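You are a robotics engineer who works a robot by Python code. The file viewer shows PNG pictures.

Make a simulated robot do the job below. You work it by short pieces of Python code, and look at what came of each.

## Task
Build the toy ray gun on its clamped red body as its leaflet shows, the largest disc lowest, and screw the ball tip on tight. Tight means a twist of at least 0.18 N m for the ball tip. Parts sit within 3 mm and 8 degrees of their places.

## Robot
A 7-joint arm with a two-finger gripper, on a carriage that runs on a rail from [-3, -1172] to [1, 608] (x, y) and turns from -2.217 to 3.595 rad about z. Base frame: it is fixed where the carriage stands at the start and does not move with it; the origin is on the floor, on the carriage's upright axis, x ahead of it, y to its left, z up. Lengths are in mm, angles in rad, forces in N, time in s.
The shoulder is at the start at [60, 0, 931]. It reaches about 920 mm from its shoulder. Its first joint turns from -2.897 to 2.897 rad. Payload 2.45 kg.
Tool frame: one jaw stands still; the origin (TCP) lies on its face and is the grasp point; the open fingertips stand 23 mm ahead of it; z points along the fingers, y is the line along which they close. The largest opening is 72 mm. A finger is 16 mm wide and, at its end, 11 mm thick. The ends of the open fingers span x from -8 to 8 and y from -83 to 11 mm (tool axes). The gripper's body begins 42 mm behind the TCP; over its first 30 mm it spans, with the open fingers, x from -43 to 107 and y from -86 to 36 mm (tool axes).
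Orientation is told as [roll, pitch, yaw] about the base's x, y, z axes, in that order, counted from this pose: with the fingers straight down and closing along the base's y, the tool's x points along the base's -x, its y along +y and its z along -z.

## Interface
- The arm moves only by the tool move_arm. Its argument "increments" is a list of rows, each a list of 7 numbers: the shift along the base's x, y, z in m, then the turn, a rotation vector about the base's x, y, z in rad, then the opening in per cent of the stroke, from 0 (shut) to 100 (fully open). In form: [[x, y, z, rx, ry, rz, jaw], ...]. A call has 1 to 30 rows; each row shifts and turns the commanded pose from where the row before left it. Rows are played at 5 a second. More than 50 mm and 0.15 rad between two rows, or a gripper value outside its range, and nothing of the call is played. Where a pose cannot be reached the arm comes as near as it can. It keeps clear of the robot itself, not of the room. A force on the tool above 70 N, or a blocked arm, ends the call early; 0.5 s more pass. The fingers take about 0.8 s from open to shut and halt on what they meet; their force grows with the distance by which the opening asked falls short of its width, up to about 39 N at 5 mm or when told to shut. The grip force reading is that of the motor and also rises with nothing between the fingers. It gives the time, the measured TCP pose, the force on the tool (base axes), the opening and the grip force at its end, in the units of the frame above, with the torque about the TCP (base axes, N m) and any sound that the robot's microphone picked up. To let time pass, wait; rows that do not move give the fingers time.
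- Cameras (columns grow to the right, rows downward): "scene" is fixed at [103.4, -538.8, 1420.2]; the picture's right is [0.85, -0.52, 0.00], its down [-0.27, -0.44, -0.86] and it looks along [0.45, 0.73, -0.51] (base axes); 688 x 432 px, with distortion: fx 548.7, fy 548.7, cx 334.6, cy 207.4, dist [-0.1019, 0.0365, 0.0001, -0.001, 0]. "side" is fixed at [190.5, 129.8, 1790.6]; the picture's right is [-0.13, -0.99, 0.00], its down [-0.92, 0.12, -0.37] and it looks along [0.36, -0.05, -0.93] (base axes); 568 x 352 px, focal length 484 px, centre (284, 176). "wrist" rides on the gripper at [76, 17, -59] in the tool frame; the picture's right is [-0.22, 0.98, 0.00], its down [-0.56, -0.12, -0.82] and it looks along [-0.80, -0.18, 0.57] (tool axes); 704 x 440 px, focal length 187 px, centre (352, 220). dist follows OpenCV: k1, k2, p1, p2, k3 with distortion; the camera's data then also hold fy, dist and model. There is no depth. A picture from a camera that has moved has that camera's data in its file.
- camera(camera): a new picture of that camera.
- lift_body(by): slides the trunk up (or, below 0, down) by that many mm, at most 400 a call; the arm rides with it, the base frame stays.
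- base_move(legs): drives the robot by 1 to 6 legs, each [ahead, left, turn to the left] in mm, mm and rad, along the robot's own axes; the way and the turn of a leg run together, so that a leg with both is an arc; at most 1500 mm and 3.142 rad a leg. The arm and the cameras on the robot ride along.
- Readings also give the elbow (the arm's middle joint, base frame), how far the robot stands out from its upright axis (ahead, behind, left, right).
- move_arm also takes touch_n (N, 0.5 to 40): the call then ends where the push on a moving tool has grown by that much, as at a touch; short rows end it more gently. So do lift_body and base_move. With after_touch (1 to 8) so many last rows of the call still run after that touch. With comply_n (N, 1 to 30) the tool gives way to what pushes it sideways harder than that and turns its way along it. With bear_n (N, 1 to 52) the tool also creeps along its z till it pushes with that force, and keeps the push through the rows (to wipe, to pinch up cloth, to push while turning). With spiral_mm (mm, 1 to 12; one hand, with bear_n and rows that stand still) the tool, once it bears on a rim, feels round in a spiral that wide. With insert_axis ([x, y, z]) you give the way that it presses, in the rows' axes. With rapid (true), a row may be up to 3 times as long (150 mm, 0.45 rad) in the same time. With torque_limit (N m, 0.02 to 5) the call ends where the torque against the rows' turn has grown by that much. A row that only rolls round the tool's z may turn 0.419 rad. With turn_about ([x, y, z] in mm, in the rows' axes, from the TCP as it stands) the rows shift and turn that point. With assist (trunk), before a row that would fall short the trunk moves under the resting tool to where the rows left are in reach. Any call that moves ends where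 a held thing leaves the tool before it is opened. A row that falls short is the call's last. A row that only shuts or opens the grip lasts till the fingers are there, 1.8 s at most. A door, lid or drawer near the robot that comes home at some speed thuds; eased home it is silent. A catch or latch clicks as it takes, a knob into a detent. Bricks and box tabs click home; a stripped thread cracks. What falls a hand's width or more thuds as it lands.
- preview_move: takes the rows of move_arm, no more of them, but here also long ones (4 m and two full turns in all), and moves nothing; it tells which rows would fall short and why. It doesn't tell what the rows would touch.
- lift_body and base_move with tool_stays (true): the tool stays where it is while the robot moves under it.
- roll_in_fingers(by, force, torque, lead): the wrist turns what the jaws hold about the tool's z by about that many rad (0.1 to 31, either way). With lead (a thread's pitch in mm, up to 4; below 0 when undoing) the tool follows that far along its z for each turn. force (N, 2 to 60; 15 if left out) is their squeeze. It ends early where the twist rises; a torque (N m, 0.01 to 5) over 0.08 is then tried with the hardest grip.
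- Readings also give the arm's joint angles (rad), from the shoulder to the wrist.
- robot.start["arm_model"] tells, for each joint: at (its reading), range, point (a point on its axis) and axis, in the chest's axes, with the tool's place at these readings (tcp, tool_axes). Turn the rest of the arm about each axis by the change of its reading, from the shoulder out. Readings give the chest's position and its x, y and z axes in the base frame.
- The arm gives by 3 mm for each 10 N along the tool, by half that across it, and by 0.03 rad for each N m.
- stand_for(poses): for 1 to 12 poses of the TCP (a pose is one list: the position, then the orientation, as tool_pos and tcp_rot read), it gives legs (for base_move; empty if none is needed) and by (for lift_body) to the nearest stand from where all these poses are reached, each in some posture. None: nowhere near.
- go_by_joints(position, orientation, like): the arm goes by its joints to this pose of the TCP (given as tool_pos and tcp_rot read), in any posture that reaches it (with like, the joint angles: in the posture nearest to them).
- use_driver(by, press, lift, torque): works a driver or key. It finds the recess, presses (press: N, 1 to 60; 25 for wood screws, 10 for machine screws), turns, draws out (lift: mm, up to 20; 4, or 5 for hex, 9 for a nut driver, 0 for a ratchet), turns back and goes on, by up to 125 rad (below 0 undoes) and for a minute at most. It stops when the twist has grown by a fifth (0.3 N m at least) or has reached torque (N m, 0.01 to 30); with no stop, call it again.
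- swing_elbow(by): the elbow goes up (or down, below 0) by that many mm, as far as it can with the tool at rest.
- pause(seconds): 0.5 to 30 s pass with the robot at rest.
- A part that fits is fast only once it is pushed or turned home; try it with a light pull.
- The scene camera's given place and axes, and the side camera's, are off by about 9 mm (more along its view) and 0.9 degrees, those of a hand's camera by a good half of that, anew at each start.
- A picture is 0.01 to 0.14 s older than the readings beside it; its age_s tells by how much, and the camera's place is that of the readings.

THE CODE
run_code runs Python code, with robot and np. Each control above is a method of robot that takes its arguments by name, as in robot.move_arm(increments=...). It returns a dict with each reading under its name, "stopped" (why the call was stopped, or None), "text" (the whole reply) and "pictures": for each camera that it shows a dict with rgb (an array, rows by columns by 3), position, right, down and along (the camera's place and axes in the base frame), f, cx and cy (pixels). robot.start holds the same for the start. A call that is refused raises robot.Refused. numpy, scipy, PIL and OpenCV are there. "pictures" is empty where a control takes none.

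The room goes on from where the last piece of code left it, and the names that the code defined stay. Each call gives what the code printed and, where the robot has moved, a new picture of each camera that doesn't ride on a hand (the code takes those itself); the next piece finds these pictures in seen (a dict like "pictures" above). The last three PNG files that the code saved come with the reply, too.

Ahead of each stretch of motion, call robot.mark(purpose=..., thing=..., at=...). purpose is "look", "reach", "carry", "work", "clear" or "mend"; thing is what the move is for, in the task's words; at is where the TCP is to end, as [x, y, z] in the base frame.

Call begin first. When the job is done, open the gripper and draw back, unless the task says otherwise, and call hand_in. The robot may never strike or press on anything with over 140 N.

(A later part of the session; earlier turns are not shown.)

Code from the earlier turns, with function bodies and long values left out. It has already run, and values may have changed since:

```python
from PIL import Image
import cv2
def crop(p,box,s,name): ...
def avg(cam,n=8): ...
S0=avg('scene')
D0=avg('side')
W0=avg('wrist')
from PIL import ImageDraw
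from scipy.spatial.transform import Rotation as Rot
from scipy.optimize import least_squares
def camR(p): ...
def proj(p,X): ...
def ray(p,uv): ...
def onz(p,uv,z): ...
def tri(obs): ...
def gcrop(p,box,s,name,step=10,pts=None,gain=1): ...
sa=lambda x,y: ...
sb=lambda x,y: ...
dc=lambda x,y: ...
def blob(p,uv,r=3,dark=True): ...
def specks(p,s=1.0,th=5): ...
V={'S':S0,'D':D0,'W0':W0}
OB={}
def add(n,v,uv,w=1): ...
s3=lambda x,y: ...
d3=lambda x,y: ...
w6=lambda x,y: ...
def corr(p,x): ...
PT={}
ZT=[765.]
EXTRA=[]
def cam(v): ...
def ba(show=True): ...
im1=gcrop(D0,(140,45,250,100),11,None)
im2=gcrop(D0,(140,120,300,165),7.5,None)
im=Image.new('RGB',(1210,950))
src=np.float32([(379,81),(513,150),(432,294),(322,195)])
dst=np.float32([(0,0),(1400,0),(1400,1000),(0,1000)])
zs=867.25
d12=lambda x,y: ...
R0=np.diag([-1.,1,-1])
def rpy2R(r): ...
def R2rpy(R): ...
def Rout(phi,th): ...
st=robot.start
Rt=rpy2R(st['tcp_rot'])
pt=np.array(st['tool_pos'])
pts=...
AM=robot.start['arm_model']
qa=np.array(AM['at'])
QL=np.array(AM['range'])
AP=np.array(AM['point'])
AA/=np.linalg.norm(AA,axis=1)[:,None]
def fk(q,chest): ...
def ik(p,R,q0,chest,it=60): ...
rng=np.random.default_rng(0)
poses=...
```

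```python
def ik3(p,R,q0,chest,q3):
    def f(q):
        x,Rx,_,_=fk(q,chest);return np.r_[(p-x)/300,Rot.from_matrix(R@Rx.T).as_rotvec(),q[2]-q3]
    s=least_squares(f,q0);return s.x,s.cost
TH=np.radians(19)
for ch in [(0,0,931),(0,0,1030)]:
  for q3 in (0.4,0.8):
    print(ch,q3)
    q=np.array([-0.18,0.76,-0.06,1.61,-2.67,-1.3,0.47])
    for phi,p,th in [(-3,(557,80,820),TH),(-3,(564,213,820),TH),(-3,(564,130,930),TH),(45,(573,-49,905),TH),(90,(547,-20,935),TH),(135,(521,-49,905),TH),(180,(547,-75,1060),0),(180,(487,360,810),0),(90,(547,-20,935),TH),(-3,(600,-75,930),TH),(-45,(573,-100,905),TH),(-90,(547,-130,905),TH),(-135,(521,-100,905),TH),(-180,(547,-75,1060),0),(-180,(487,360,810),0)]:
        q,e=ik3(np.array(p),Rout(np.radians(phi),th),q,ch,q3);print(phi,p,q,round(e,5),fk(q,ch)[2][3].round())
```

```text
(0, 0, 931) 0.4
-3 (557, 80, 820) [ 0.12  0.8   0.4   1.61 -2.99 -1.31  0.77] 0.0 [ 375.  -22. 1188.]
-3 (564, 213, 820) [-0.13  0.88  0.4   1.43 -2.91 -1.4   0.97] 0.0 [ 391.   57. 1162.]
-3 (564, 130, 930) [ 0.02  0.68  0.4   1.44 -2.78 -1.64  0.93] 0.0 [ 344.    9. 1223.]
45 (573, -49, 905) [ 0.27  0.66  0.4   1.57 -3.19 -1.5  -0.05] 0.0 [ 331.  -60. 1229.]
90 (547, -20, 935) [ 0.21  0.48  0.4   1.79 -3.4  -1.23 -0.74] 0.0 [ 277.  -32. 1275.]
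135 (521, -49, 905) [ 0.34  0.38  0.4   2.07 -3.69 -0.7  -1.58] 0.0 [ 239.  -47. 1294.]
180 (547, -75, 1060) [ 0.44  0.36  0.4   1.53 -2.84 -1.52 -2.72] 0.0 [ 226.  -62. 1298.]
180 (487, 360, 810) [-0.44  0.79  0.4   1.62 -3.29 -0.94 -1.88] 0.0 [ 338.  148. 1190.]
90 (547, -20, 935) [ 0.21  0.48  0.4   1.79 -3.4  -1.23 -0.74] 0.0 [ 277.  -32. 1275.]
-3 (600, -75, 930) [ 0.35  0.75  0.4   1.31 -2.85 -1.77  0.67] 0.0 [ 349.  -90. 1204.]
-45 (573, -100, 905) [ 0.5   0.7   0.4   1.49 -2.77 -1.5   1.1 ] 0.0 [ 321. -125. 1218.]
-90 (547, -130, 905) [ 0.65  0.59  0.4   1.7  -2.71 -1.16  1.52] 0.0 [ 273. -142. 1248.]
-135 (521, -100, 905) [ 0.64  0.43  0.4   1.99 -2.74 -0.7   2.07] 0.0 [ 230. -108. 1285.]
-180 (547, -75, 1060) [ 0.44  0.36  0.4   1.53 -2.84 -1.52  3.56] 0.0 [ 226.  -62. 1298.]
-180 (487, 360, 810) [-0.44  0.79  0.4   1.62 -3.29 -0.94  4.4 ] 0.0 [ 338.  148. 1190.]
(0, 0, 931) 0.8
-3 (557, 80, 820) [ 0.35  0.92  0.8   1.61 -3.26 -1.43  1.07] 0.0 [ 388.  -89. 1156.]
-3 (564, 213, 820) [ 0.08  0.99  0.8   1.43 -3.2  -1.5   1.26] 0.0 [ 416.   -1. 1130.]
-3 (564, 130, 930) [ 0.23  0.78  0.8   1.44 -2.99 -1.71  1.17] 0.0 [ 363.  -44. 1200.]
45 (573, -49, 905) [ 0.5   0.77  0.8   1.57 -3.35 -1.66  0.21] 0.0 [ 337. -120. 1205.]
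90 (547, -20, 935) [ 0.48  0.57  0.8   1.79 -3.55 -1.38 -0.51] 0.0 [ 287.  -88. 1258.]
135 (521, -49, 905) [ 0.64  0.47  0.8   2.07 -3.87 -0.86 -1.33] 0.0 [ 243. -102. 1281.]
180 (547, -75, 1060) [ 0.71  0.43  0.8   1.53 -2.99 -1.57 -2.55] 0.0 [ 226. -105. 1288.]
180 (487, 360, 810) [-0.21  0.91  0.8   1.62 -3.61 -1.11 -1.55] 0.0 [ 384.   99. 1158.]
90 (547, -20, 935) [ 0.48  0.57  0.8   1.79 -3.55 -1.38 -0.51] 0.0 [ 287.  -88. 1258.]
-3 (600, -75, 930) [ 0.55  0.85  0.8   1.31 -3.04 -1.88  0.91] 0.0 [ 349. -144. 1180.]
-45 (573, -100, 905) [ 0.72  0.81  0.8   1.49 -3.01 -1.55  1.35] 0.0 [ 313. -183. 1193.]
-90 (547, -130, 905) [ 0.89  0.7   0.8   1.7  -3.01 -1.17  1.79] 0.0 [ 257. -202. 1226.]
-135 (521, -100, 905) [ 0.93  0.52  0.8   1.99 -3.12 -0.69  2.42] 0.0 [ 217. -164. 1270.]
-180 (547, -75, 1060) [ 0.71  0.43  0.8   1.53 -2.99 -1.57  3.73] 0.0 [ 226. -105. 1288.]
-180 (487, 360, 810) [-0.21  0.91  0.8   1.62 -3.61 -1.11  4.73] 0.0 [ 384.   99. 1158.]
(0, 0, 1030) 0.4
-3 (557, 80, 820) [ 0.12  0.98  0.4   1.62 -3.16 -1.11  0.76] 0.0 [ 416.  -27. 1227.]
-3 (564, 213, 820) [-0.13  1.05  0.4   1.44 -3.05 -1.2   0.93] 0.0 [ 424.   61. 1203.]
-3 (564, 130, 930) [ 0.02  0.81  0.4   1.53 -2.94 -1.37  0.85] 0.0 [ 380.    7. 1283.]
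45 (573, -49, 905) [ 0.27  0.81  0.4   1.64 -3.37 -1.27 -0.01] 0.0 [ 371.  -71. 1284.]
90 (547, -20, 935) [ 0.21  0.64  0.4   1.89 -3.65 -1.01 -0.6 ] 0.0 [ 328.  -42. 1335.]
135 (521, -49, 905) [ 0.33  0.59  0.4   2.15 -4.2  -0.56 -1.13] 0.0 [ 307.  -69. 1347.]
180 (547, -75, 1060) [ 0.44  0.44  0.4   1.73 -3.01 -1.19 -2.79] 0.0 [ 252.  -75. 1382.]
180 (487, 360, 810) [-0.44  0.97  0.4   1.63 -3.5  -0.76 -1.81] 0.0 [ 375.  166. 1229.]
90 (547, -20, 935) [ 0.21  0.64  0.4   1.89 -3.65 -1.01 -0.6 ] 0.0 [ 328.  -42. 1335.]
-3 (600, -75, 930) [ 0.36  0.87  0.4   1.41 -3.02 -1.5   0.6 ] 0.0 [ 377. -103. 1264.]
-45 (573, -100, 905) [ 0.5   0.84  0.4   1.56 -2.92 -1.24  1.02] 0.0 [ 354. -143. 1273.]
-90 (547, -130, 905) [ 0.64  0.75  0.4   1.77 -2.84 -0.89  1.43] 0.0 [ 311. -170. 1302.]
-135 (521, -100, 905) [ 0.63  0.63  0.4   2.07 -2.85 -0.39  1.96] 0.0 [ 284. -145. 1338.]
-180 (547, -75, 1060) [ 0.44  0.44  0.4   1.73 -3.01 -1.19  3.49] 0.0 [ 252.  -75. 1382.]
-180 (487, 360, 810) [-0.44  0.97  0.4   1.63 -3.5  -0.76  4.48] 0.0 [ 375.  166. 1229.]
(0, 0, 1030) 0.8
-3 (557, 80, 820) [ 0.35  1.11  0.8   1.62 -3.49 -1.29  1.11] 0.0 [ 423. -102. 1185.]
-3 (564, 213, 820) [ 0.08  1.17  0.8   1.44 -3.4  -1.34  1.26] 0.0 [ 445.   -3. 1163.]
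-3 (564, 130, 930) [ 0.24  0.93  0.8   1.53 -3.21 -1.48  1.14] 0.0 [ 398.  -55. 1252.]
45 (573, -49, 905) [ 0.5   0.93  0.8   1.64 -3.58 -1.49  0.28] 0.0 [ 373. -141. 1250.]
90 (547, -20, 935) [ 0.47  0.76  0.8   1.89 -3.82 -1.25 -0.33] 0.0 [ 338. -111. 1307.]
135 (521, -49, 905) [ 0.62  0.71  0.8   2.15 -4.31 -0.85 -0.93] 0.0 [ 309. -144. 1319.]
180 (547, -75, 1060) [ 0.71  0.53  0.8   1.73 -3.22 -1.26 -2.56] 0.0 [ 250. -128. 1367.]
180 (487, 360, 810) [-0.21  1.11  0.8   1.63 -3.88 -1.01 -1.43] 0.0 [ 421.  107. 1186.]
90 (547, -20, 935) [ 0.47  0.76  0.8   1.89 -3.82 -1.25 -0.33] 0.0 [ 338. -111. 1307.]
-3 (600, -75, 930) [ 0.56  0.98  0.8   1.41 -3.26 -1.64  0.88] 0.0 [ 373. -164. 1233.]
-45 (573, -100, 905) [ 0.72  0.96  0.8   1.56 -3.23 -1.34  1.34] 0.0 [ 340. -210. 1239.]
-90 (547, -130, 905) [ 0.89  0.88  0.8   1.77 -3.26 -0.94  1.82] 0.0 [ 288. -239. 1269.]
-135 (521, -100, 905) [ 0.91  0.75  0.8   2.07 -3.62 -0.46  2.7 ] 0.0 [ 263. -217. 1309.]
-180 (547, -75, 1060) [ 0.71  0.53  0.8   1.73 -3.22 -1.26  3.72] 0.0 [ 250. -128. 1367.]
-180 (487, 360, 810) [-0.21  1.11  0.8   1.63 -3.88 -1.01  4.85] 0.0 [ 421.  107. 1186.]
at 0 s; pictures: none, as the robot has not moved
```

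```python
def rows_from(p,R,wps,jaw=30):
    rows=[]
    for p2,R2 in wps:
        p2=np.array(p2,float);rows.append(list((p2-p)/1000)+list(Rot.from_matrix(R2@R.T).as_rotvec())+[jaw]);p,R=p2,R2
    return [[float(a) for a in r] for r in rows]
D2R=np.pi/180
for seq in ([(90,(420,220,1050)),(-3,(557,80,900)),(-3,(557,80,820)),(-3,(557,80,940)),(-45,(620,-75,940)),(-45,(573,-100,900)),(-3,(564,213,900)),(-3,(564,213,820)),(45,(573,-49,900)),(135,(521,-49,900)),(225,(521,-100,900))],
            [(270,(420,220,1050)),(-3,(557,80,900)),(-3,(557,80,820)),(-3,(557,80,940)),(-45,(620,-75,940)),(-45,(573,-100,900)),(-3,(564,213,900)),(-3,(564,213,820)),(45,(573,-49,900))]):
    r=robot.preview_move(increments=rows_from(pt,Rt,[(p,Rout(a*D2R,TH)) for a,p in seq]));print(r)
for ch in [(0,0,931),(0,0,1030)]:
  for q0 in ([-0.5,0.76,-0.7,1.61,-2.2,-1.3,0.],[-0.5,0.76,-0.7,1.61,0,1.3,2.5]):
    q3=-.7;print(ch,q3)
    q=np.array(q0)
    for phi,p,th in [(-3,(557,80,820),TH),(-3,(564,213,820),TH),(-3,(564,130,930),TH),(45,(573,-49,905),TH),(90,(547,-20,935),TH),(135,(521,-49,905),TH),(180,(547,-75,1060),0),(180,(487,360,810),0),(90,(547,-20,935),TH),(-3,(600,-75,930),TH),(-45,(573,-100,905),TH),(-90,(547,-130,905),TH),(-135,(521,-100,905),TH)]:
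        q,e=ik3(np.array(p),Rout(np.radians(phi),th),q,ch,q3);print(phi,p,q,round(e,5),fk(q,ch)[2][3].round())
```

```text
{'stopped': None, 'text': 'every row is in reach', 'every row is in reach': '', 'pictures': {}}
{'stopped': None, 'text': 'would fall short: row 9 (row 9: joint 7 at its end (1 is at the shoulder); short by 180.0 mm and 0.559 rad; another posture of the arm reaches the last pose; with assist the robot looks for a place from which the rows are in reach)', 'would fall short': 'row 9 (row 9: joint 7 at its end (1 is at the shoulder); short by 180.0 mm and 0.559 rad; another posture of the arm reaches the last pose; with assist the robot looks for a place from which the rows are in reach)', 'pictures': {}}
(0, 0, 931) -0.7
-3 (557, 80, 820) [-0.57  0.88 -0.7   1.61 -2.16 -1.46  0.14] 0.0 [ 353.  157. 1167.]
-3 (564, 213, 820) [-0.75  0.96 -0.7   1.43 -2.01 -1.59  0.42] 0.0 [ 333.  218. 1141.]
-3 (564, 130, 930) [-0.63  0.75 -0.7   1.44 -2.12 -1.77  0.46] 0.0 [ 316.  155. 1208.]
45 (573, -49, 905) [-0.42  0.73 -0.7   1.57 -2.56 -1.39 -0.66] 0.0 [ 337.   97. 1213.]
90 (547, -20, 935) [-0.58  0.54 -0.7   1.79 -2.85 -1.06 -1.34] 0.0 [ 269.  107. 1264.]
135 (521, -49, 905) [-0.53  0.44 -0.7   2.07 -2.86 -0.54 -2.42] 0.0 [ 244.   80. 1286.]
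180 (547, -75, 1060) [-0.34  0.41 -0.7   1.53 -2.42 -1.55 -3.08] 0.0 [ 245.   39. 1292.]
180 (487, 360, 810) [-1.13  0.88 -0.7   1.62 -2.18 -1.06 -2.68] 0.0 [ 222.  289. 1169.]
90 (547, -20, 935) [-0.58  0.54 -0.7   1.79 -2.85 -1.06 -1.34] 0.0 [ 269.  107. 1264.]
-3 (600, -75, 930) [-0.24  0.82 -0.7   1.31 -2.18 -1.82  0.17] 0.0 [ 372.   52. 1188.]
-45 (573, -100, 905) [-0.16  0.77 -0.7   1.49 -2.05 -1.69  0.63] 0.0 [ 364.   25. 1202.]
-90 (547, -130, 905) [-0.1   0.66 -0.7   1.7  -1.98 -1.44  1.08] 0.0 [ 333.    1. 1233.]
-135 (521, -100, 905) [-0.21  0.49 -0.7   1.99 -2.   -0.99  1.57] 0.0 [ 277.   21. 1275.]
(0, 0, 931) -0.7
-3 (557, 80, 820) [-0.57  0.88 -0.7   1.61  0.15  1.46  2.45] 0.0 [ 353.  158. 1167.]
-3 (564, 213, 820) [-0.75  0.96 -0.7   1.43  0.18  1.59  2.62] 0.0 [ 333.  218. 1141.]
-3 (564, 130, 930) [-0.63  0.75 -0.7   1.44 -0.07  1.77  2.5 ] 0.0 [ 316.  155. 1208.]
45 (573, -49, 905) [-0.42  0.73 -0.7   1.57 -0.21  1.39  1.69] 0.0 [ 337.   97. 1213.]
90 (547, -20, 935) [-0.58  0.54 -0.7   1.79 -0.28  1.05  1.24] 0.0 [ 269.  107. 1264.]
135 (521, -49, 905) [-0.53  0.44 -0.7   2.07  0.01  0.54  0.45] 0.0 [ 244.   80. 1286.]
180 (547, -75, 1060) [-0.34  0.41 -0.7   1.53 -0.19  1.55 -0.85] 0.0 [ 245.   39. 1292.]
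180 (487, 360, 810) [-1.13  0.88 -0.7   1.62  0.4   1.06 -0.11] 0.0 [ 222.  289. 1169.]
90 (547, -20, 935) [-0.58  0.54 -0.7   1.79 -0.28  1.05  1.24] 0.0 [ 269.  107. 1264.]
-3 (600, -75, 930) [-0.24  0.82 -0.7   1.31 -0.18  1.82  2.17] 0.0 [ 372.   52. 1188.]
-45 (573, -100, 905) [-0.16  0.77 -0.7   1.49  0.07  1.69  2.75] 0.0 [ 364.   26. 1202.]
-90 (547, -130, 905) [-0.1   0.66 -0.7   1.7   0.33  1.44  3.39] 0.0 [ 333.    2. 1233.]
-135 (521, -100, 905) [-0.21  0.49 -0.7   1.99  0.62  0.99  4.19] 0.0 [ 277.   21. 1275.]
(0, 0, 1030) -0.7
-3 (557, 80, 820) [-0.57  1.07 -0.7   1.62 -2.05 -1.31 -0.02] 0.0 [ 385.  178. 1199.]
-3 (564, 213, 820) [-0.75  1.13 -0.7   1.44 -1.94 -1.44  0.28] 0.0 [ 356.  240. 1176.]
-3 (564, 130, 930) [-0.64  0.89 -0.7   1.53 -2.11 -1.53  0.27] 0.0 [ 344.  179. 1262.]
45 (573, -49, 905) [-0.42  0.89 -0.7   1.64 -2.5  -1.16 -0.8 ] 0.0 [ 375.  115. 1262.]
90 (547, -20, 935) [-0.57  0.72 -0.7   1.89 -2.77 -0.78 -1.49] 0.0 [ 316.  136. 1316.]
135 (521, -49, 905) [-0.52  0.67 -0.7   2.15 -2.3  -0.31 -3.02] 0.0 [ 312.  115. 1329.]
180 (547, -75, 1060) [-0.34  0.5  -0.7   1.73 -2.44 -1.23 -3.28] 0.0 [ 276.   51. 1372.]
180 (487, 360, 810) [-1.13  1.07 -0.7   1.63 -1.99 -0.93 -2.87] 0.0 [ 239.  324. 1200.]
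90 (547, -20, 935) [-0.57  0.72 -0.7   1.89 -2.77 -0.78 -1.49] 0.0 [ 316.  136. 1316.]
-3 (600, -75, 930) [-0.25  0.95 -0.7   1.41 -2.19 -1.57  0.  ] 0.0 [ 401.   63. 1243.]
-45 (573, -100, 905) [-0.17  0.93 -0.7   1.57 -2.   -1.48  0.44] 0.0 [ 401.   33. 1251.]
-90 (547, -130, 905) [-0.09  0.84 -0.7   1.77 -1.85 -1.29  0.84] 0.0 [ 382.    6. 1280.]
-135 (521, -100, 905) [-0.19  0.71 -0.7   2.07 -1.67 -0.92  1.21] 0.0 [ 346.   31. 1319.]
(0, 0, 1030) -0.7
-3 (557, 80, 820) [-0.57  1.07 -0.7   1.62  0.37  1.31  2.39] 0.0 [ 385.  178. 1199.]
-3 (564, 213, 820) [-0.75  1.13 -0.7   1.44  0.38  1.44  2.59] 0.0 [ 355.  240. 1176.]
-3 (564, 130, 930) [-0.64  0.89 -0.7   1.53  0.14  1.53  2.51] 0.0 [ 344.  179. 1262.]
45 (573, -49, 905) [-0.42  0.89 -0.7   1.64  0.    1.16  1.71] 0.0 [ 375.  115. 1262.]
90 (547, -20, 935) [-0.57  0.72 -0.7   1.89 -0.03  0.78  1.24] 0.0 [ 316.  136. 1316.]
135 (521, -49, 905) [-0.52  0.67 -0.7   2.15  0.69  0.31 -0.03] 0.0 [ 312.  115. 1329.]
180 (547, -75, 1060) [-0.34  0.5  -0.7   1.73  0.02  1.23 -0.82] 0.0 [ 276.   51. 1372.]
180 (487, 360, 810) [-1.13  1.07 -0.7   1.63  0.66  0.93 -0.22] 0.0 [ 239.  324. 1200.]
90 (547, -20, 935) [-0.57  0.72 -0.7   1.89 -0.03  0.78  1.24] 0.0 [ 316.  136. 1316.]
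-3 (600, -75, 930) [-0.26  0.95 -0.7   1.41  0.02  1.57  2.21] 0.0 [ 401.   64. 1243.]
-45 (573, -100, 905) [-0.17  0.93 -0.7   1.57  0.28  1.48  2.72] 0.0 [ 401.   33. 1251.]
-90 (547, -130, 905) [-0.09  0.84 -0.7   1.77  0.57  1.29  3.26] 0.0 [ 382.    6. 1280.]
-135 (521, -100, 905) [-0.19  0.71 -0.7   2.07  0.99  0.92  3.87] 0.0 [ 346.   31. 1319.]
at 0 s; pictures: scene, side
```

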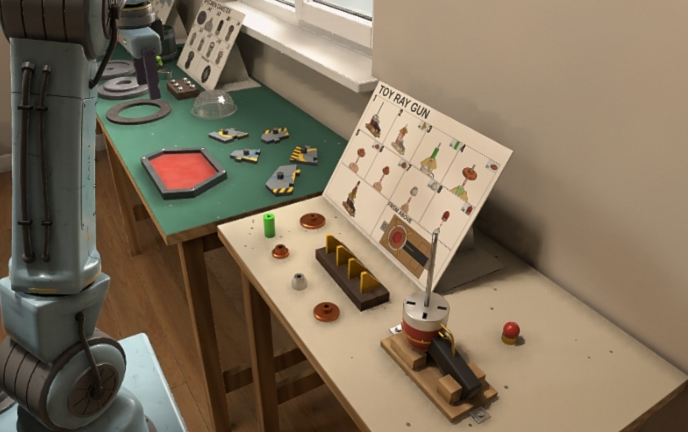

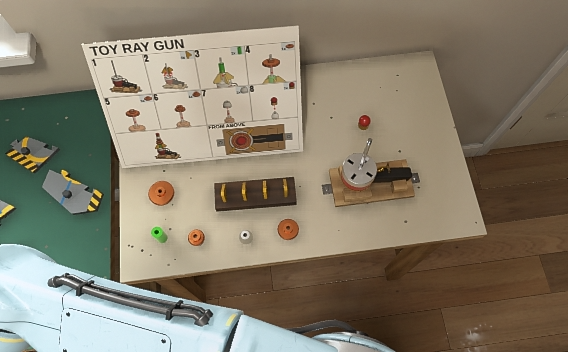

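```python
from scipy.interpolate import PchipInterpolator
CMD={'p':pt.copy(),'R':Rt.copy(),'phi':180.,'th':0.,'jaw':100.}
LAST=[robot.start]
def show(r):
    LAST[0]=r
    print({k:r[k] for k in('clock','stopped','tool_pos','tcp_rot','force','torque','finger_gap','grip_force','joint angles') if k in r})
    ex=[l for l in r['text'].split('\n') if l.split(':')[0] not in('clock','tool_pos','tcp_rot','force','torque','finger_gap','grip_force','joint angles','elbow','trunk travel left (down, up)','robot x, y, heading','stands out','chest position','chest axes')]
    if ex:print(ex)
    print('  meas-cmd',np.array(r['tool_pos'])-CMD['p'],1000*Rot.from_matrix(rpy2R(r['tcp_rot'])@CMD['R'].T).as_rotvec(),'chest',r['chest position'],'elbow',r['elbow'])
def plan(wps,v=42,w=.135,nmin=2):
    # wps: (pos, phi_deg, tilt_deg, jaw)
    K=np.array([list(CMD['p'])+[CMD['phi'],CMD['th'],CMD['jaw']]]+[list(p)+[a,t,j] for p,a,t,j in wps],float)
    def cost(K):
        d=np.diff(K,axis=0);return np.maximum(np.maximum(np.linalg.norm(d[:,:3],axis=1)/v,np.hypot(d[:,3],d[:,4])*D2R/w),1e-6)
    s=np.r_[0,np.cumsum(cost(K))];F=PchipInterpolator(s,K)(np.linspace(0,s[-1],800));c=np.r_[0,np.cumsum(cost(F))]
    n=max(nmin,int(np.ceil(c[-1]+1.9)))
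    sp=np.minimum(1,np.minimum((np.arange(n)+1)/2.8,(n-np.arange(n))/2.8));u=np.cumsum(sp)/sp.sum()*c[-1]
    return np.stack([np.interp(u,c,F[:,i]) for i in range(6)],1)
def torows(Q):
    p,R=CMD['p'],CMD['R'];rows=[]
    for q in Q:
        R2=Rout(q[3]*D2R,q[4]*D2R);rows.append([float(a) for a in list((q[:3]-p)/1000)+list(Rot.from_matrix(R2@R.T).as_rotvec())+[np.clip(q[5],0,100)]]);p,R=q[:3],R2
    return rows
def go(wps,v=42,w=.135,nmin=2,**kw):
    Q=plan(wps,v,w,nmin);rows=torows(Q)
    for i in range(0,len(rows),30):
        r=robot.move_arm(increments=rows[i:i+30],**kw)
        q=Q[min(i+30,len(Q))-1];CMD.update(p=q[:3].copy(),phi=q[3],th=q[4],jaw=q[5],R=Rout(q[3]*D2R,q[4]*D2R))
        if r['stopped']:break
    show(r)
    if r['stopped']:CMD['p']=np.array(r['tool_pos'],float)
    return r
def prev(wps):
    Q=plan(wps);Q=Q[np.unique(np.linspace(0,len(Q)-1,min(30,len(Q))).round().astype(int))];return robot.preview_move(increments=torows(Q))['text']
def snap(name,n=6):
    V[name]=avg({'W':'wrist','S':'scene','D':'side'}[name[0]],n);V[name]['tp']=np.array(LAST[0]['tool_pos']);V[name]['tR']=rpy2R(LAST[0]['tcp_rot']);return V[name]
W0['tp']=pt;W0['tR']=Rt
wp=[((480,170,960),60,14,28)]
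print(prev(wp))
robot.mark(purpose='reach',thing='first fin',at=[558,78,819])
r=go(wp)
snap('W1');gcrop(V['W1'],(0,0,704,440),2,'a.png',step=50,pts=proj(cam('W1'),list(PT.values())))
```

```text
every row is in reach
{'clock': 4.1, 'stopped': None, 'tool_pos': [478.7, 170.1, 960.5], 'tcp_rot': [-0.003, -0.251, -2.096], 'force': [0.3, 0.0, -0.1], 'torque': [0.01, 0.01, 0.04], 'finger_gap': 20.5, 'grip_force': 0.1, 'joint angles': [-0.286, 0.422, 0.209, 1.751, -0.637, 1.422, 2.283]}
["joints allow a turn about the tool's z of: [0.873, -5.585]"]
  meas-cmd [-1.3  0.1  0.5] [-4.3   5.85 -2.34] chest [-0.4, 0.4, 930.5] elbow [250.9, 62.9, 1282.2]
at 4 s; pictures: scene, side, a.png
```

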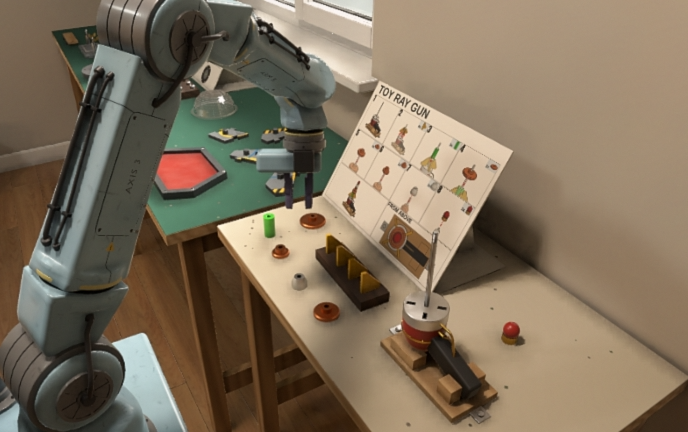

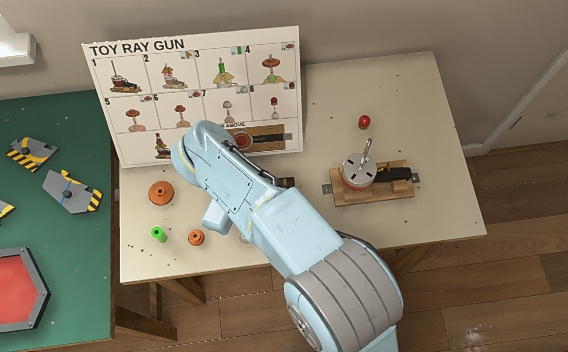

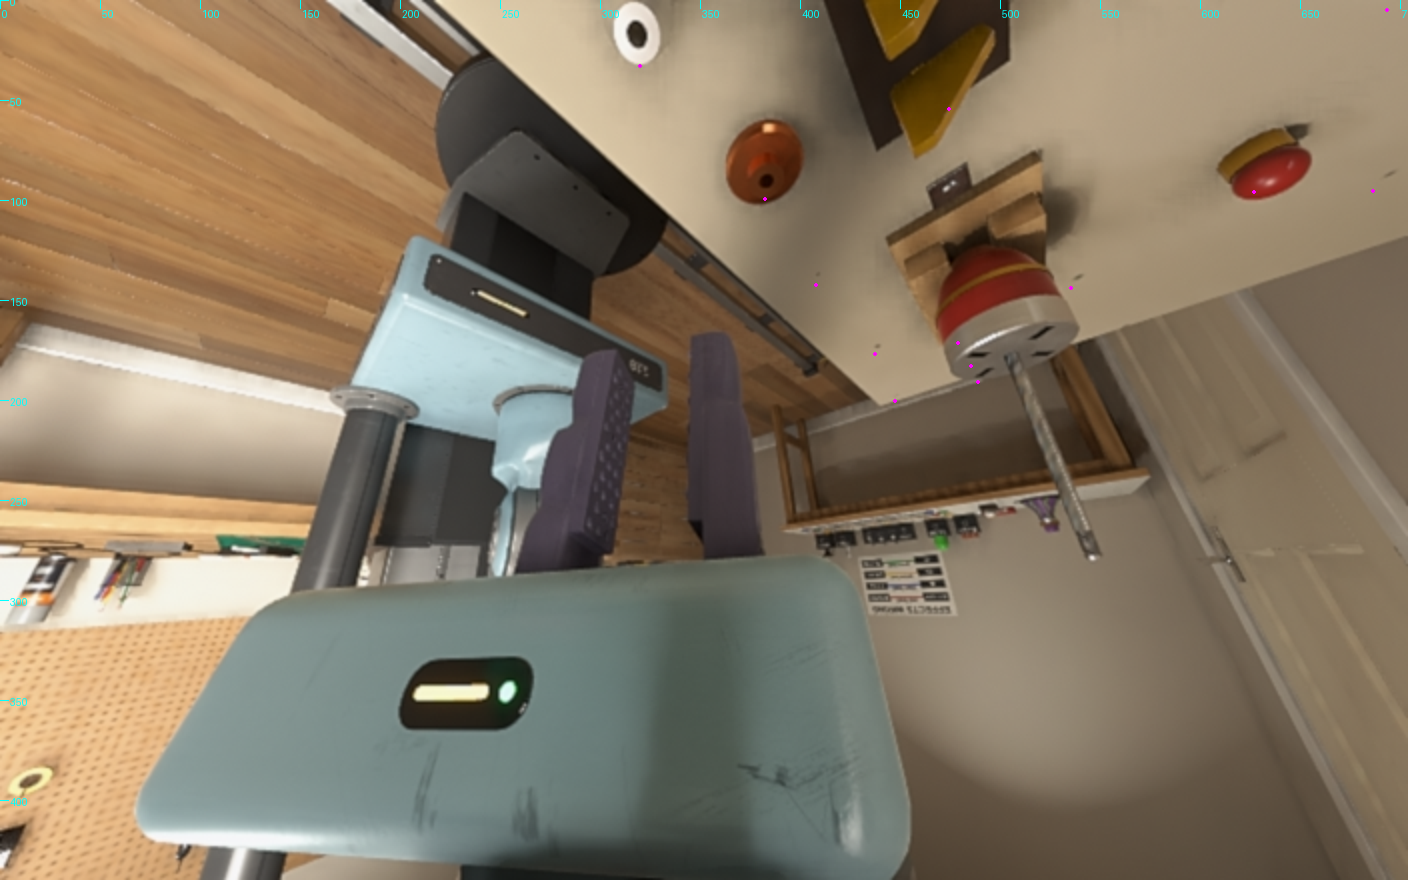

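```python
snap('S1')
W=V['W1']
gcrop(W,(440,140,570,290),7,'a.png')
def toolpts(v,gap):
    P=[(x,y,23) for x in(-8,8) for y in(-gap-11,-gap,0,11)]
    return V[v]['tp']+np.array(P)@V[v]['tR'].T
gcrop(V['S1'],(250,125,340,215),12,'b.png',pts=proj(cam('S1'),toolpts('S1',20.5)),gain=1.5)
gcrop(W,(260,150,400,290),7,'c.png',pts=proj(cam('W1'),toolpts('W1',20.5)),gain=1.5)
for v in('W0','W1'):print(V[v]['tR'].T@(V[v]['position']-V[v]['tp']),(camR(V[v])@V[v]['tR']).ravel()*100)
```

```text
[ 76.82  16.54 -58.97] [-21.72  97.61  -0.14 -55.9  -12.56 -81.96 -80.02 -17.73  57.29]
[ 76.36  17.24 -59.79] [-21.69  97.62   0.04 -56.17 -12.44 -81.8  -79.84 -17.77  57.53]
at 4 s; pictures: a.png, b.png, c.png
```

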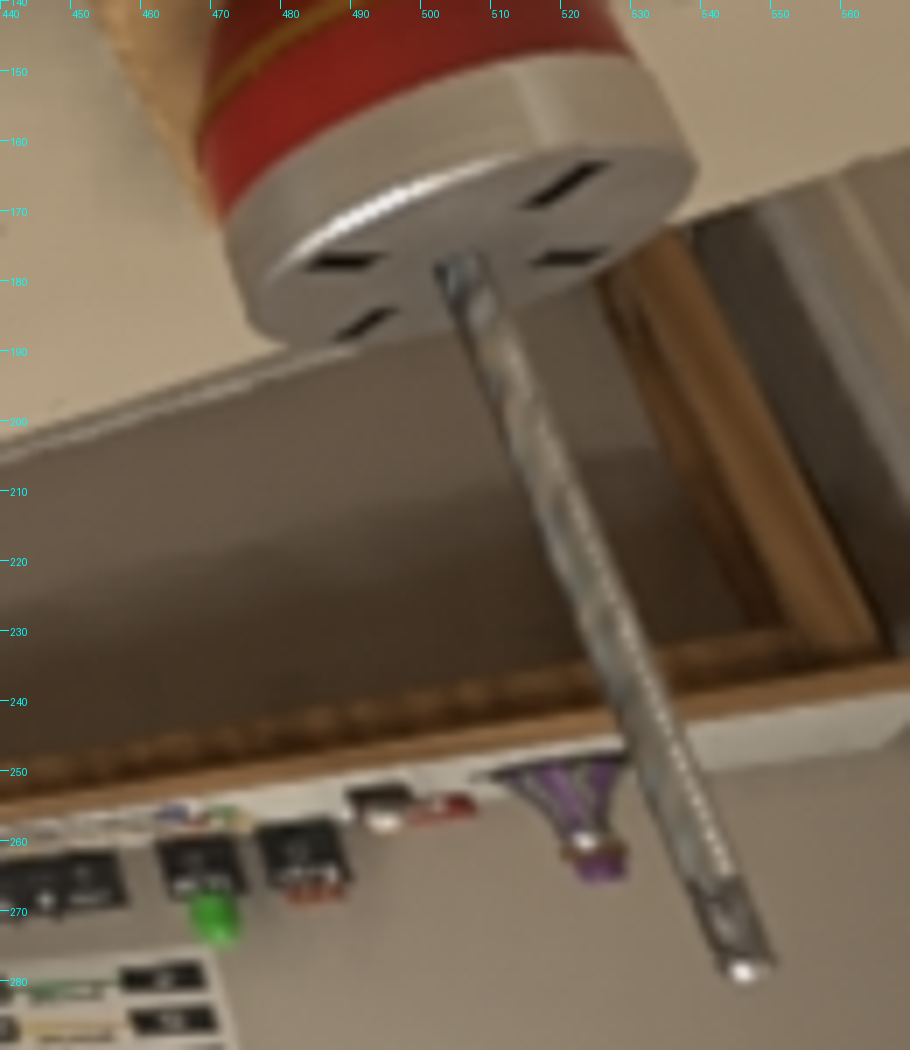

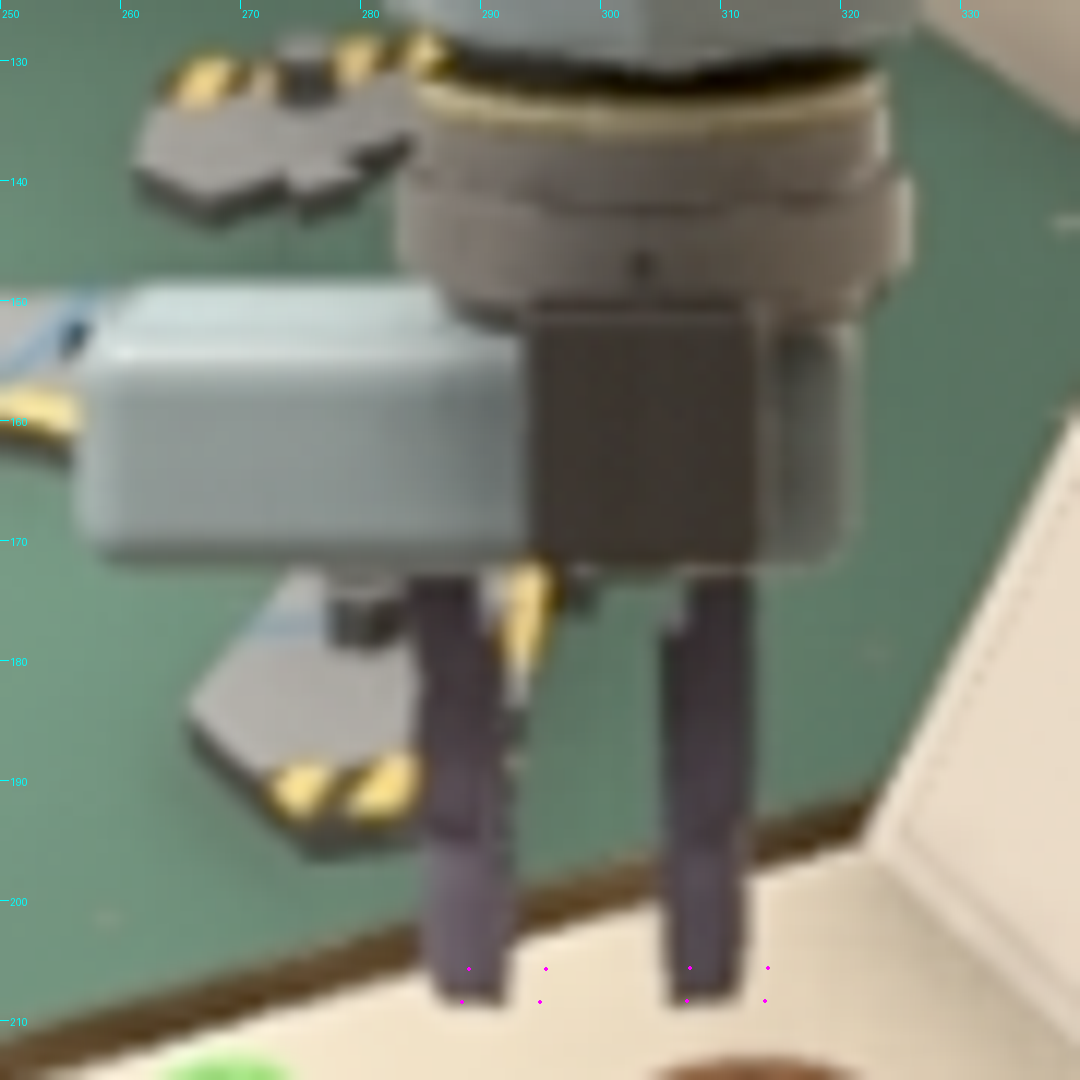

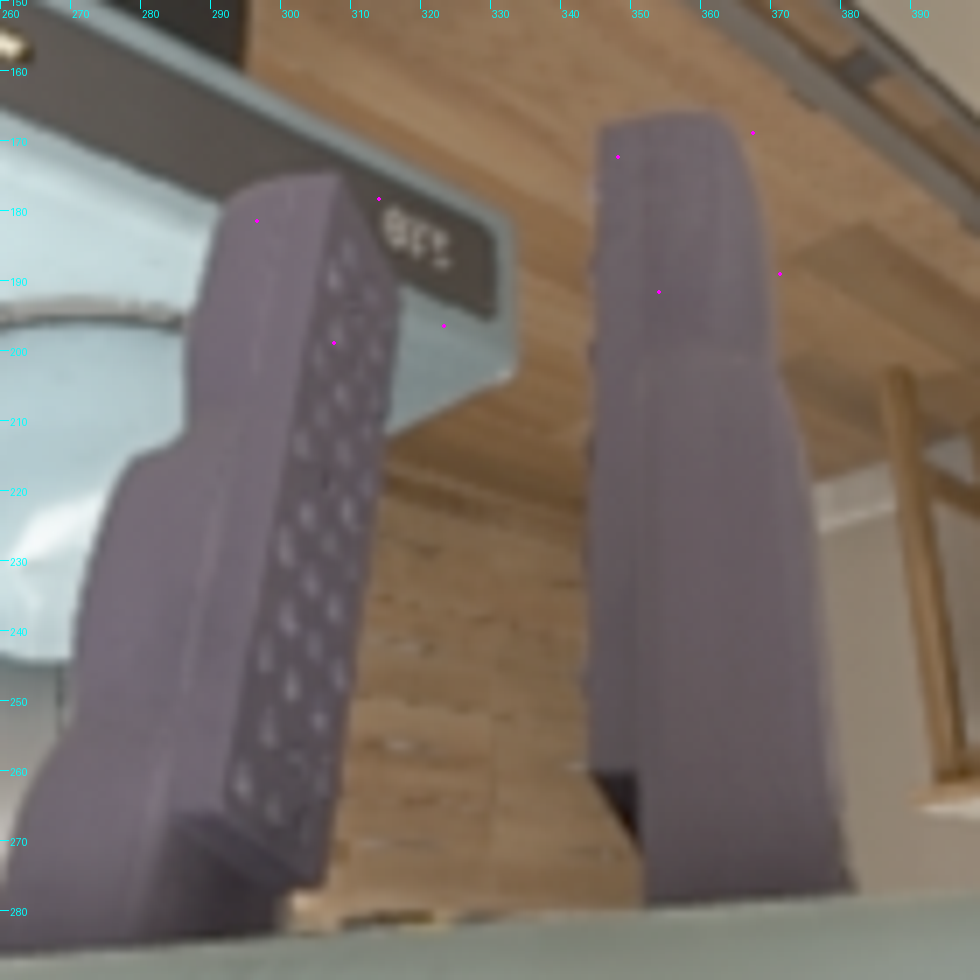

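```python
a7=lambda x,y:(440+x/7,140+y/7)
for n,uv in [('slotA',a7(345,262)),('slotB',a7(366,324)),('slotC',a7(569,258)),('slotD',a7(567,185))]:add(n,'W1',uv)
add('slotC','S',blob(S0,sb(462,528),5));add('slotD','D',blob(D0,dc(922,247),4.5))
add('cone','W1',blob(W,(318.5,17),9));add('mid','W1',blob(W,(383,90),4.5))
for n,uv in [('t59',(409,137)),('t57',(438.7,173)),('t54',(538.5,138.5)),('t16',(695,87))]:add(n,'W1',blob(W,uv,2.8))
add('rod','W1',a7(747,968),.5);add('rod','S',sb(422,75),.3);add('rod','D',(370,139.7),.4)
add('ball','W1',(633.5,83.5),.1)
FO=[('W1',(8,.8,23),(345.3,168),1),('W1',(8,-21.3,23),(308.2,174.7),1),('W1',(-8,-21.3,23),(317,191.5),1.5),('W0',(8,-72.7,23),(230,188.7),1),('W0',(-8,-72.7,23),(246,203.7),1.5),
    ('S1',(-8,.8,23),(305.4,208.8),.5),('S1',(-8,-21.3,23),(292.2,208.8),.5),('S',(0,-82,23),(155.6,99.3),.7)]
S0['tp']=pt;S0['tR']=Rt
def fo():return np.concatenate([(proj(cam(v),V[v]['tp']+V[v]['tR']@np.array(p))[0]-uv)/s for v,p,uv,s in FO])
def slotc():
    A,B,C,D=[PT['slot'+k] for k in 'ABCD'];c=(A+B+C+D)/4
    return np.r_[(A+C-B-D)/.05,(A[2]-B[2])/.05,(A[2]-C[2])/.05,((A-C)[0]-(B-D)[1])/.05,((A-C)[1]+(B-D)[0])/.05,(PT['rod']-c)[:2]/.1]
EXTRA[:]=[fo,slotc]
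ba();print(fo())
```

```text
cost 75.85689027757915 n 248 ZT [np.float64(760.4401570223455)] 0.8743707059999077
S [ 2.76 -1.71  1.71] [-8.63 -5.15 -7.65] sd [2.48 1.43 2.43] [1.52 2.61 1.58]
D [-0.35 -1.56  0.9 ] [ 3.7  -1.06 14.53] sd [2.43 2.39 2.06] [2.25 2.44 2.54]
W [1.99 1.71 2.87] [-0.03  4.35  3.98] sd [0.49 0.44 0.77] [1.72 2.24 1.88]
S 28 med 0.09 []
D 31 med 0.11 []
W0 15 med 0.08 [] [0.09 0.1  0.04] [0.1  0.05 0.17]
W1 12 med 0.09 [('t16', np.float64(56.5)), ('ball', np.float64(3.5))] [-0.07 -0.08 -0.03] [-0.1   0.1  -0.03]
green [493.6  363.47 807.44] [0.72 0.85 1.02]
big [595.64 358.67 778.25] [0.94 1.19 1.33]
small [482.29 288.49 778.19] [0.63 0.74 1.04]
cone [468.05 181.66 782.13] [0.42 0.48 0.87]
mid [472.26  88.02 778.45] [0.55 0.57 0.83]
slotA [536.71 -56.95 865.22] [0.93 0.86 0.56]
slotB [536.38 -90.21 865.21] [1.   0.94 0.57]
ball [ 702.36 -126.58  782.05] [1.5  1.29 1.12]
slotC [569.64 -90.54 865.21] [1.05 0.98 0.56]
slotD [569.97 -57.28 865.22] [0.98 0.91 0.57]
rod [553.16 -73.74 998.14] [0.98 0.92 0.69]
[-0.01 -0.77 -0.65 -0.58  0.5   1.1  -0.08  0.36  0.84  1.04 -0.36  0.19 -0.32  0.29  0.23 -0.49]
at 4 s; pictures: none, as the robot has not moved
```

```python
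o=OB['t16'].pop('W1');OB['ball'].pop('W1')
for n in('t16','t23','t24'):
    if np.linalg.norm(proj(cam('W1'),PT[n])[0]-o[0])<4:add(n,'W1',o[0],.5);print(n)
for i,(st_,dt) in enumerate([((587,312),(208,345)),((660,395),(461,322)),((744,483),(714,300)),((832,579),(963,278))]):
    add('fin%d'%i,'S',sa(*st_),.6);add('fin%d'%i,'D',d12(*dt),.6)
for n,s,d in [('L0',(379,81),(82,44)),('L1',(513,150),(298.5,26)),('L2',(322,195),(122,167.5))]:add(n,'S',s,.2);add(n,'D',d,.2)
ba()
print(onz(cam('D'),(303,151.5),ZT[0]+4))
s13=lambda x,y:(310+x/13,225+y/13)
def onplane(p,uv,P0,n):
    d=ray(p,uv);o=np.array(p['position']);return o+d*((P0-o)@n)/(d@n)
PH=-2.9;eo=np.array([np.cos(PH*D2R),np.sin(PH*D2R),0]);en=np.array([-eo[1],eo[0],0]);ez=np.array([0,0,1.])
for uv in [(684,643),(738,628),(903,770),(902,815),(673,893)]:
    X=onplane(cam('S'),s13(*uv),PT['fin3']-3*en,en);print(X,(X-PT['fin3'])@eo)
```

```text
t24
cost 16.062351500859123 n 274 ZT [np.float64(760.5180400768677)] 0.8711694319105423
S [ 2.47 -1.62  1.65] [-8.44 -4.89 -7.98] sd [2.46 1.42 2.42] [1.5  2.59 1.51]
D [-0.25 -1.03  0.85] [ 4.25 -1.19 14.48] sd [2.36 2.28 2.06] [2.13 2.38 2.5 ]
W [2.03 1.68 2.84] [-0.21  4.24  4.05] sd [0.49 0.44 0.76] [1.71 2.23 1.81]
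S 35 med 0.10 []
D 38 med 0.11 []
W0 15 med 0.08 [] [0.09 0.1  0.04] [0.1  0.12 0.11]
W1 11 med 0.07 [] [-0.07 -0.08 -0.03] [-0.11  0.03  0.03]
green [493.61 363.48 807.51] [0.72 0.84 1.02]
big [595.67 358.7  778.35] [0.94 1.18 1.33]
small [482.31 288.5  778.26] [0.63 0.73 1.04]
cone [468.1  181.66 782.19] [0.42 0.47 0.87]
mid [472.29  88.03 778.52] [0.55 0.57 0.82]
slotA [536.7  -56.91 865.3 ] [0.92 0.86 0.56]
slotB [536.36 -90.16 865.29] [0.99 0.93 0.56]
ball [ 702.31 -126.61  782.38] [1.5  1.28 1.14]
slotC [569.62 -90.5  865.29] [1.04 0.97 0.56]
slotD [569.95 -57.25 865.3 ] [0.97 0.9  0.56]
rod [553.15 -73.7  998.19] [0.97 0.91 0.69]
fin0 [552.94 217.25 825.72] [1.04 1.17 1.52]
fin1 [549.9  172.72 826.24] [1.02 1.12 1.48]
fin2 [547.72 127.92 826.46] [1.03 1.09 1.45]
fin3 [545.72  83.77 825.64] [1.06 1.07 1.42]
L0 [ 818.26  438.08 1025.21] [3.95 3.58 3.86]
L1 [ 800.69   20.74 1026.93] [3.43 2.42 2.91]
L2 [670.49 445.75 766.28] [3.61 4.05 5.22]
[652.68  27.07 764.52]
[541.14  80.99 825.44] -4.440478434475446
[549.6   80.57 824.85] 4.032503135198926
[577.82  79.14 789.41] 32.284636146209905
[578.12  79.12 781.23] 32.59231860626964
[541.01  81.   781.94] -4.566929019337201
at 4 s; pictures: none, as the robot has not moved
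```

```python
T=19.
pre=PT['fin3']+17.4*eo-6*en;pre[2]=860
wp=[((545,95,895),8,18,28),(pre,PH,T,28)]
print(prev(wp))
r=go(wp)
snap('W2');snap('S2')
gcrop(V['W2'],(0,0,704,300),2,'a.png',step=50,pts=proj(cam('W2'),list(PT.values())))
gcrop(V['S2'],(310,150,480,320),6,'b.png',pts=proj(cam('S2'),toolpts('S2',20.5)),gain=1.4)
```

```text
every row is in reach
{'clock': 6.8, 'stopped': None, 'tool_pos': [560.2, 76.8, 860.2], 'tcp_rot': [0.0, -0.33, 3.091], 'force': [-0.6, 0.6, 0.7], 'torque': [0.02, -0.01, 0.02], 'finger_gap': 20.5, 'grip_force': 0.0, 'joint angles': [-0.178, 0.712, -0.073, 1.569, -0.293, 1.41, 2.847]}
["joints allow a turn about the tool's z of: [1.92, -6.283]"]
  meas-cmd [-2.6  -0.09  0.2 ] [-0.08 -1.61  0.02] chest [-0.4, 0.3, 931.1] elbow [349.5, 51.3, 1210.7]
at 7 s; pictures: scene, side, a.png, b.png
```

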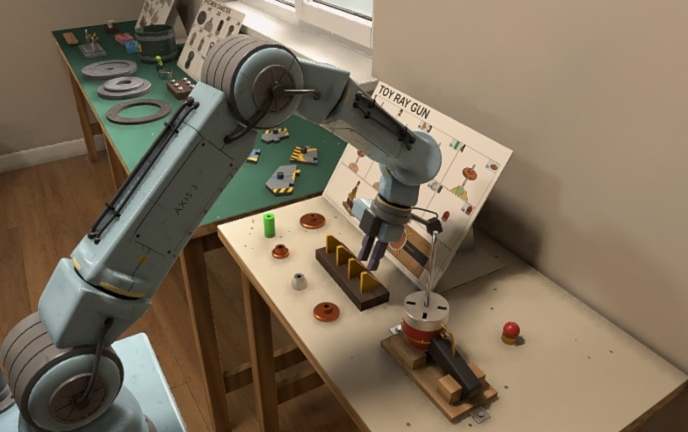

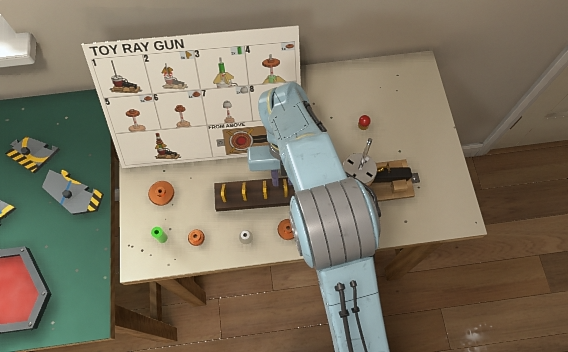

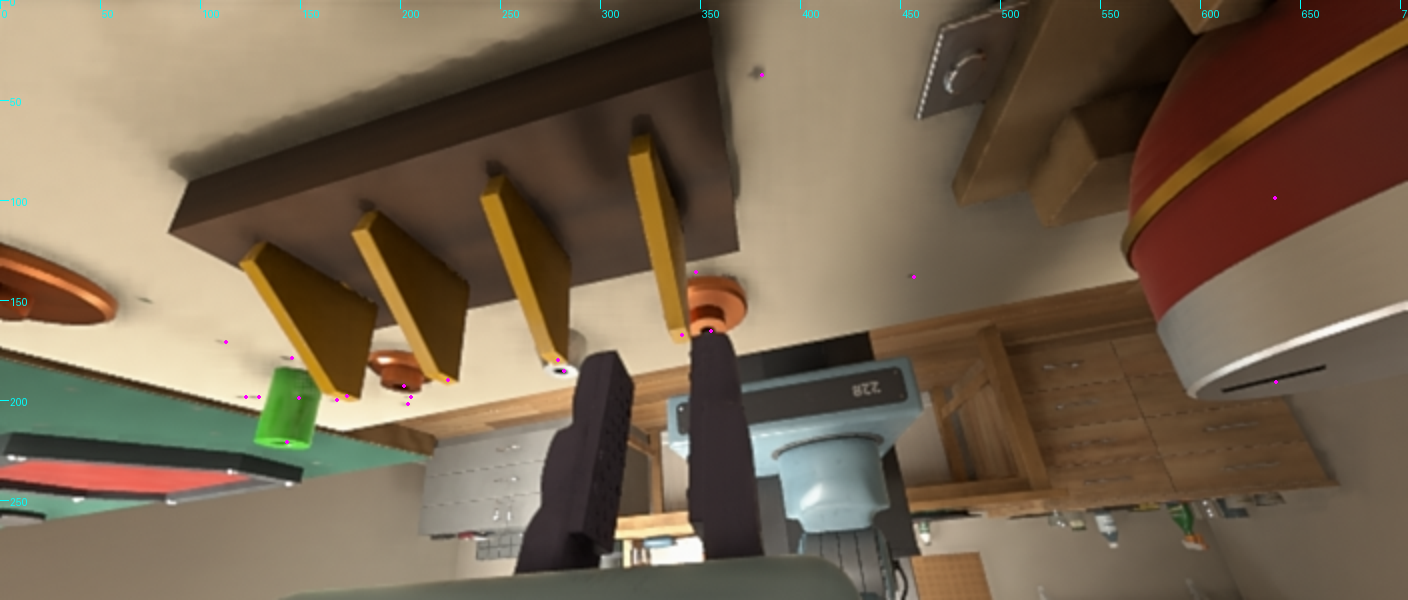

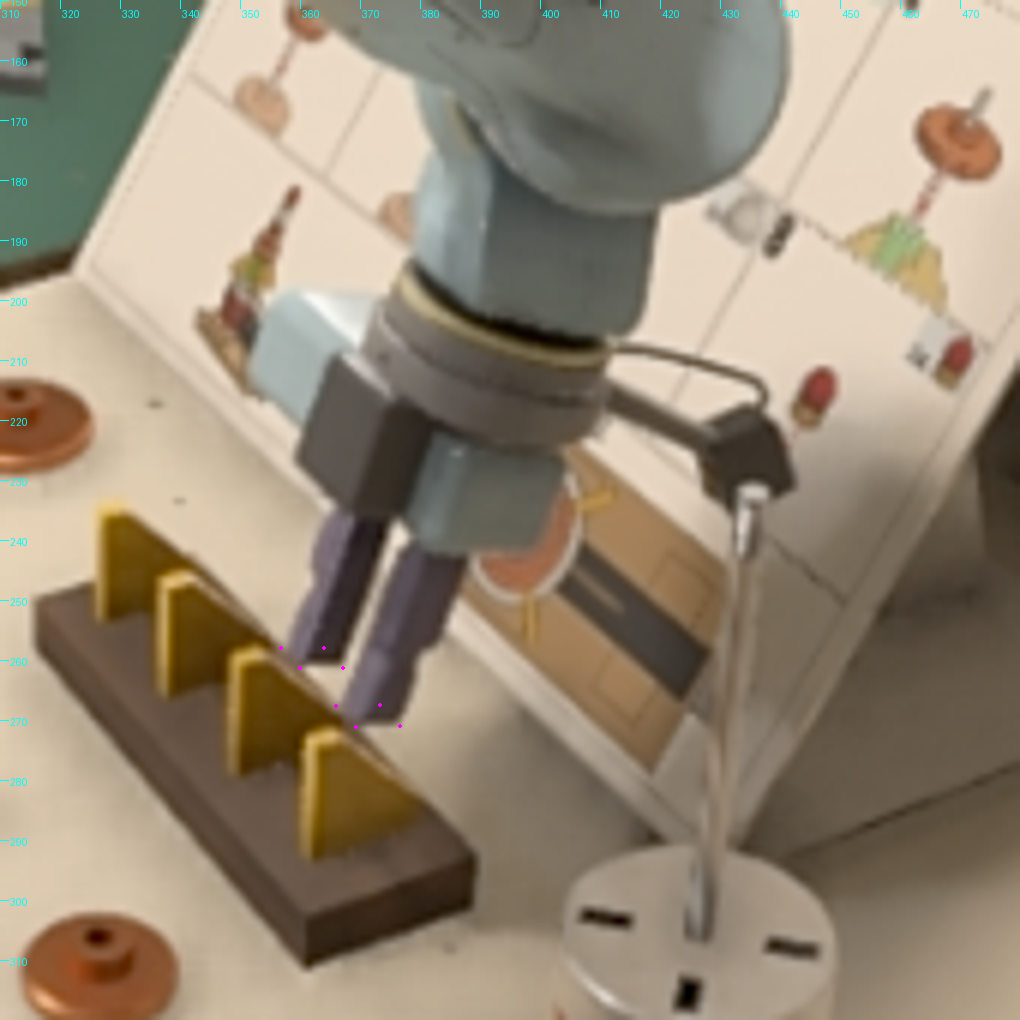

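```python
W=V['W2']
add('tc','W2',blob(W,(378.5,36.5),5));add('t59','W2',blob(W,(456,138),3));add('cone','W2',blob(W,(280.5,185.3),4),.7);add('slotD','W2',(637,189.5),.4)
for v in('W0','W1','W2'):print(V[v]['tR'].T@(V[v]['position']-V[v]['tp']),(camR(V[v])@V[v]['tR']).ravel()*100)
ba()
def finmodel(c,phi,t=6,tab=None):
    e=np.array([np.cos(phi*D2R),np.sin(phi*D2R),0]);n=np.array([-e[1],e[0],0])
    prof=[(0,0),(0,44),(9,44),(37,8),(37,0)]+(tab or [])
    L=[]
    P=[[c+e*(s-4.5)+ez*(h-44)+n*sg*t/2 for s,h in prof] for sg in(-1,1)]
    for i in range(len(prof)):
        L+=[(P[0][i],P[0][i-1]),(P[1][i],P[1][i-1]),(P[0][i],P[1][i])]
    return L
def over(v,box,s,name,L,gain=1.3,pts=None,step=10):
    im=gcrop(V[v],box,s,None,gain=gain,step=step,pts=None if pts is None else proj(cam(v),pts));d=ImageDraw.Draw(im)
    for a,b in L:
        u=(proj(cam(v),[a,b])-box[:2])*s;d.line([tuple(u[0]),tuple(u[1])],fill=(0,255,255))
    if name:im.save(name)
    return im
over('W2',(230,50,380,200),8,'a.png',finmodel(PT['fin3'],PH)+finmodel(PT['fin2'],PH))
gcrop(W,(230,50,380,200),8,'b.png',gain=1.3)
gcrop(W,(110,90,250,230),8,'c.png',gain=1.3)
# camera housing corners in tool frame from the scene picture
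for uv in [(795,483),(775,420),(705,490),(700,440)]:
  for yy in (5,17,30):
    X=onplane(cam('S2'),(310+uv[0]/6,150+uv[1]/6),W['tp']+yy*W['tR'][:,1],W['tR'][:,1]);print(uv,W['tR'].T@(X-W['tp']))
```

```text
[ 76.82  16.54 -58.97] [-21.72  97.61  -0.14 -55.9  -12.56 -81.96 -80.02 -17.73  57.29]
[ 76.36  17.24 -59.79] [-21.69  97.62   0.04 -56.17 -12.44 -81.8  -79.84 -17.77  57.53]
[ 77.45  16.63 -60.14] [-21.82  97.59   0.19 -55.92 -12.34 -81.98 -79.98 -17.99  57.27]
cost 79.28401068173008 n 288 ZT [np.float64(760.1337333868106)] 0.6289777826260919
S [ 4.57 -1.96  1.54] [-8.33 -6.97 -9.57] sd [2.11 1.38 1.88] [1.42 2.22 1.3 ]
D [ 0.35 -1.33  0.15] [ 4.61 -2.68 12.  ] sd [2.33 2.18 1.71] [2.04 2.23 2.12]
W [2.1  1.77 2.22] [0.44 7.1  2.54] sd [0.46 0.4  0.62] [1.56 1.82 1.59]
S 35 med 0.09 []
D 38 med 0.11 []
W0 15 med 0.08 [] [0.03 0.13 0.06] [-0.31 -0.13  0.09]
W1 11 med 0.09 [] [-0.24 -0.1  -0.14] [ 0.42 -0.31 -0.15]
W2 4 med 0.23 [('slotD', np.float64(135.4))] [ 0.23 -0.01  0.09] [-0.09  0.68  0.14]
green [493.72 364.47 807.2 ] [0.7  0.64 0.9 ]
big [595.95 359.99 778.01] [0.87 0.94 1.19]
small [482.61 289.36 777.92] [0.6  0.57 0.89]
cone [468.59 182.29 782.27] [0.36 0.35 0.64]
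mid [473.04  88.53 778.37] [0.42 0.44 0.66]
slotA [537.92 -56.34 865.17] [0.68 0.65 0.48]
slotB [537.7  -89.61 865.16] [0.73 0.7  0.48]
ball [ 704.01 -125.62  782.07] [1.15 1.   0.99]
slotC [570.97 -89.83 865.17] [0.77 0.75 0.48]
slotD [571.19 -56.56 865.17] [0.71 0.69 0.48]
rod [554.43 -73.08 998.13] [0.72 0.69 0.68]
fin0 [553.5  218.2  825.48] [0.99 1.05 1.45]
fin1 [550.56 173.6  826.01] [0.95 1.01 1.41]
fin2 [548.5  128.74 826.23] [0.95 0.98 1.38]
fin3 [546.62  84.54 825.42] [0.96 0.96 1.36]
L0 [ 818.55  440.05 1025.24] [3.89 3.42 3.86]
L1 [ 801.95   22.09 1027.03] [3.32 2.3  2.91]
L2 [670.67 447.41 765.9 ] [3.58 3.96 5.19]
(795, 483) [130.98   5.   -57.89]
(795, 483) [117.52  17.   -64.27]
(795, 483) [102.94  30.   -71.18]
(775, 420) [112.27   5.   -78.78]
(775, 420) [ 99.16  17.   -84.77]
(775, 420) [ 84.97  30.   -91.25]
(705, 490) [ 95.58   5.   -54.53]
(705, 490) [ 82.79  17.   -60.98]
(705, 490) [ 68.94  30.   -67.96]
(700, 440) [ 85.71   5.   -71.06]
(700, 440) [ 73.11  17.   -77.19]
(700, 440) [ 59.46  30.   -83.83]
at 7 s; pictures: a.png, b.png, c.png
```

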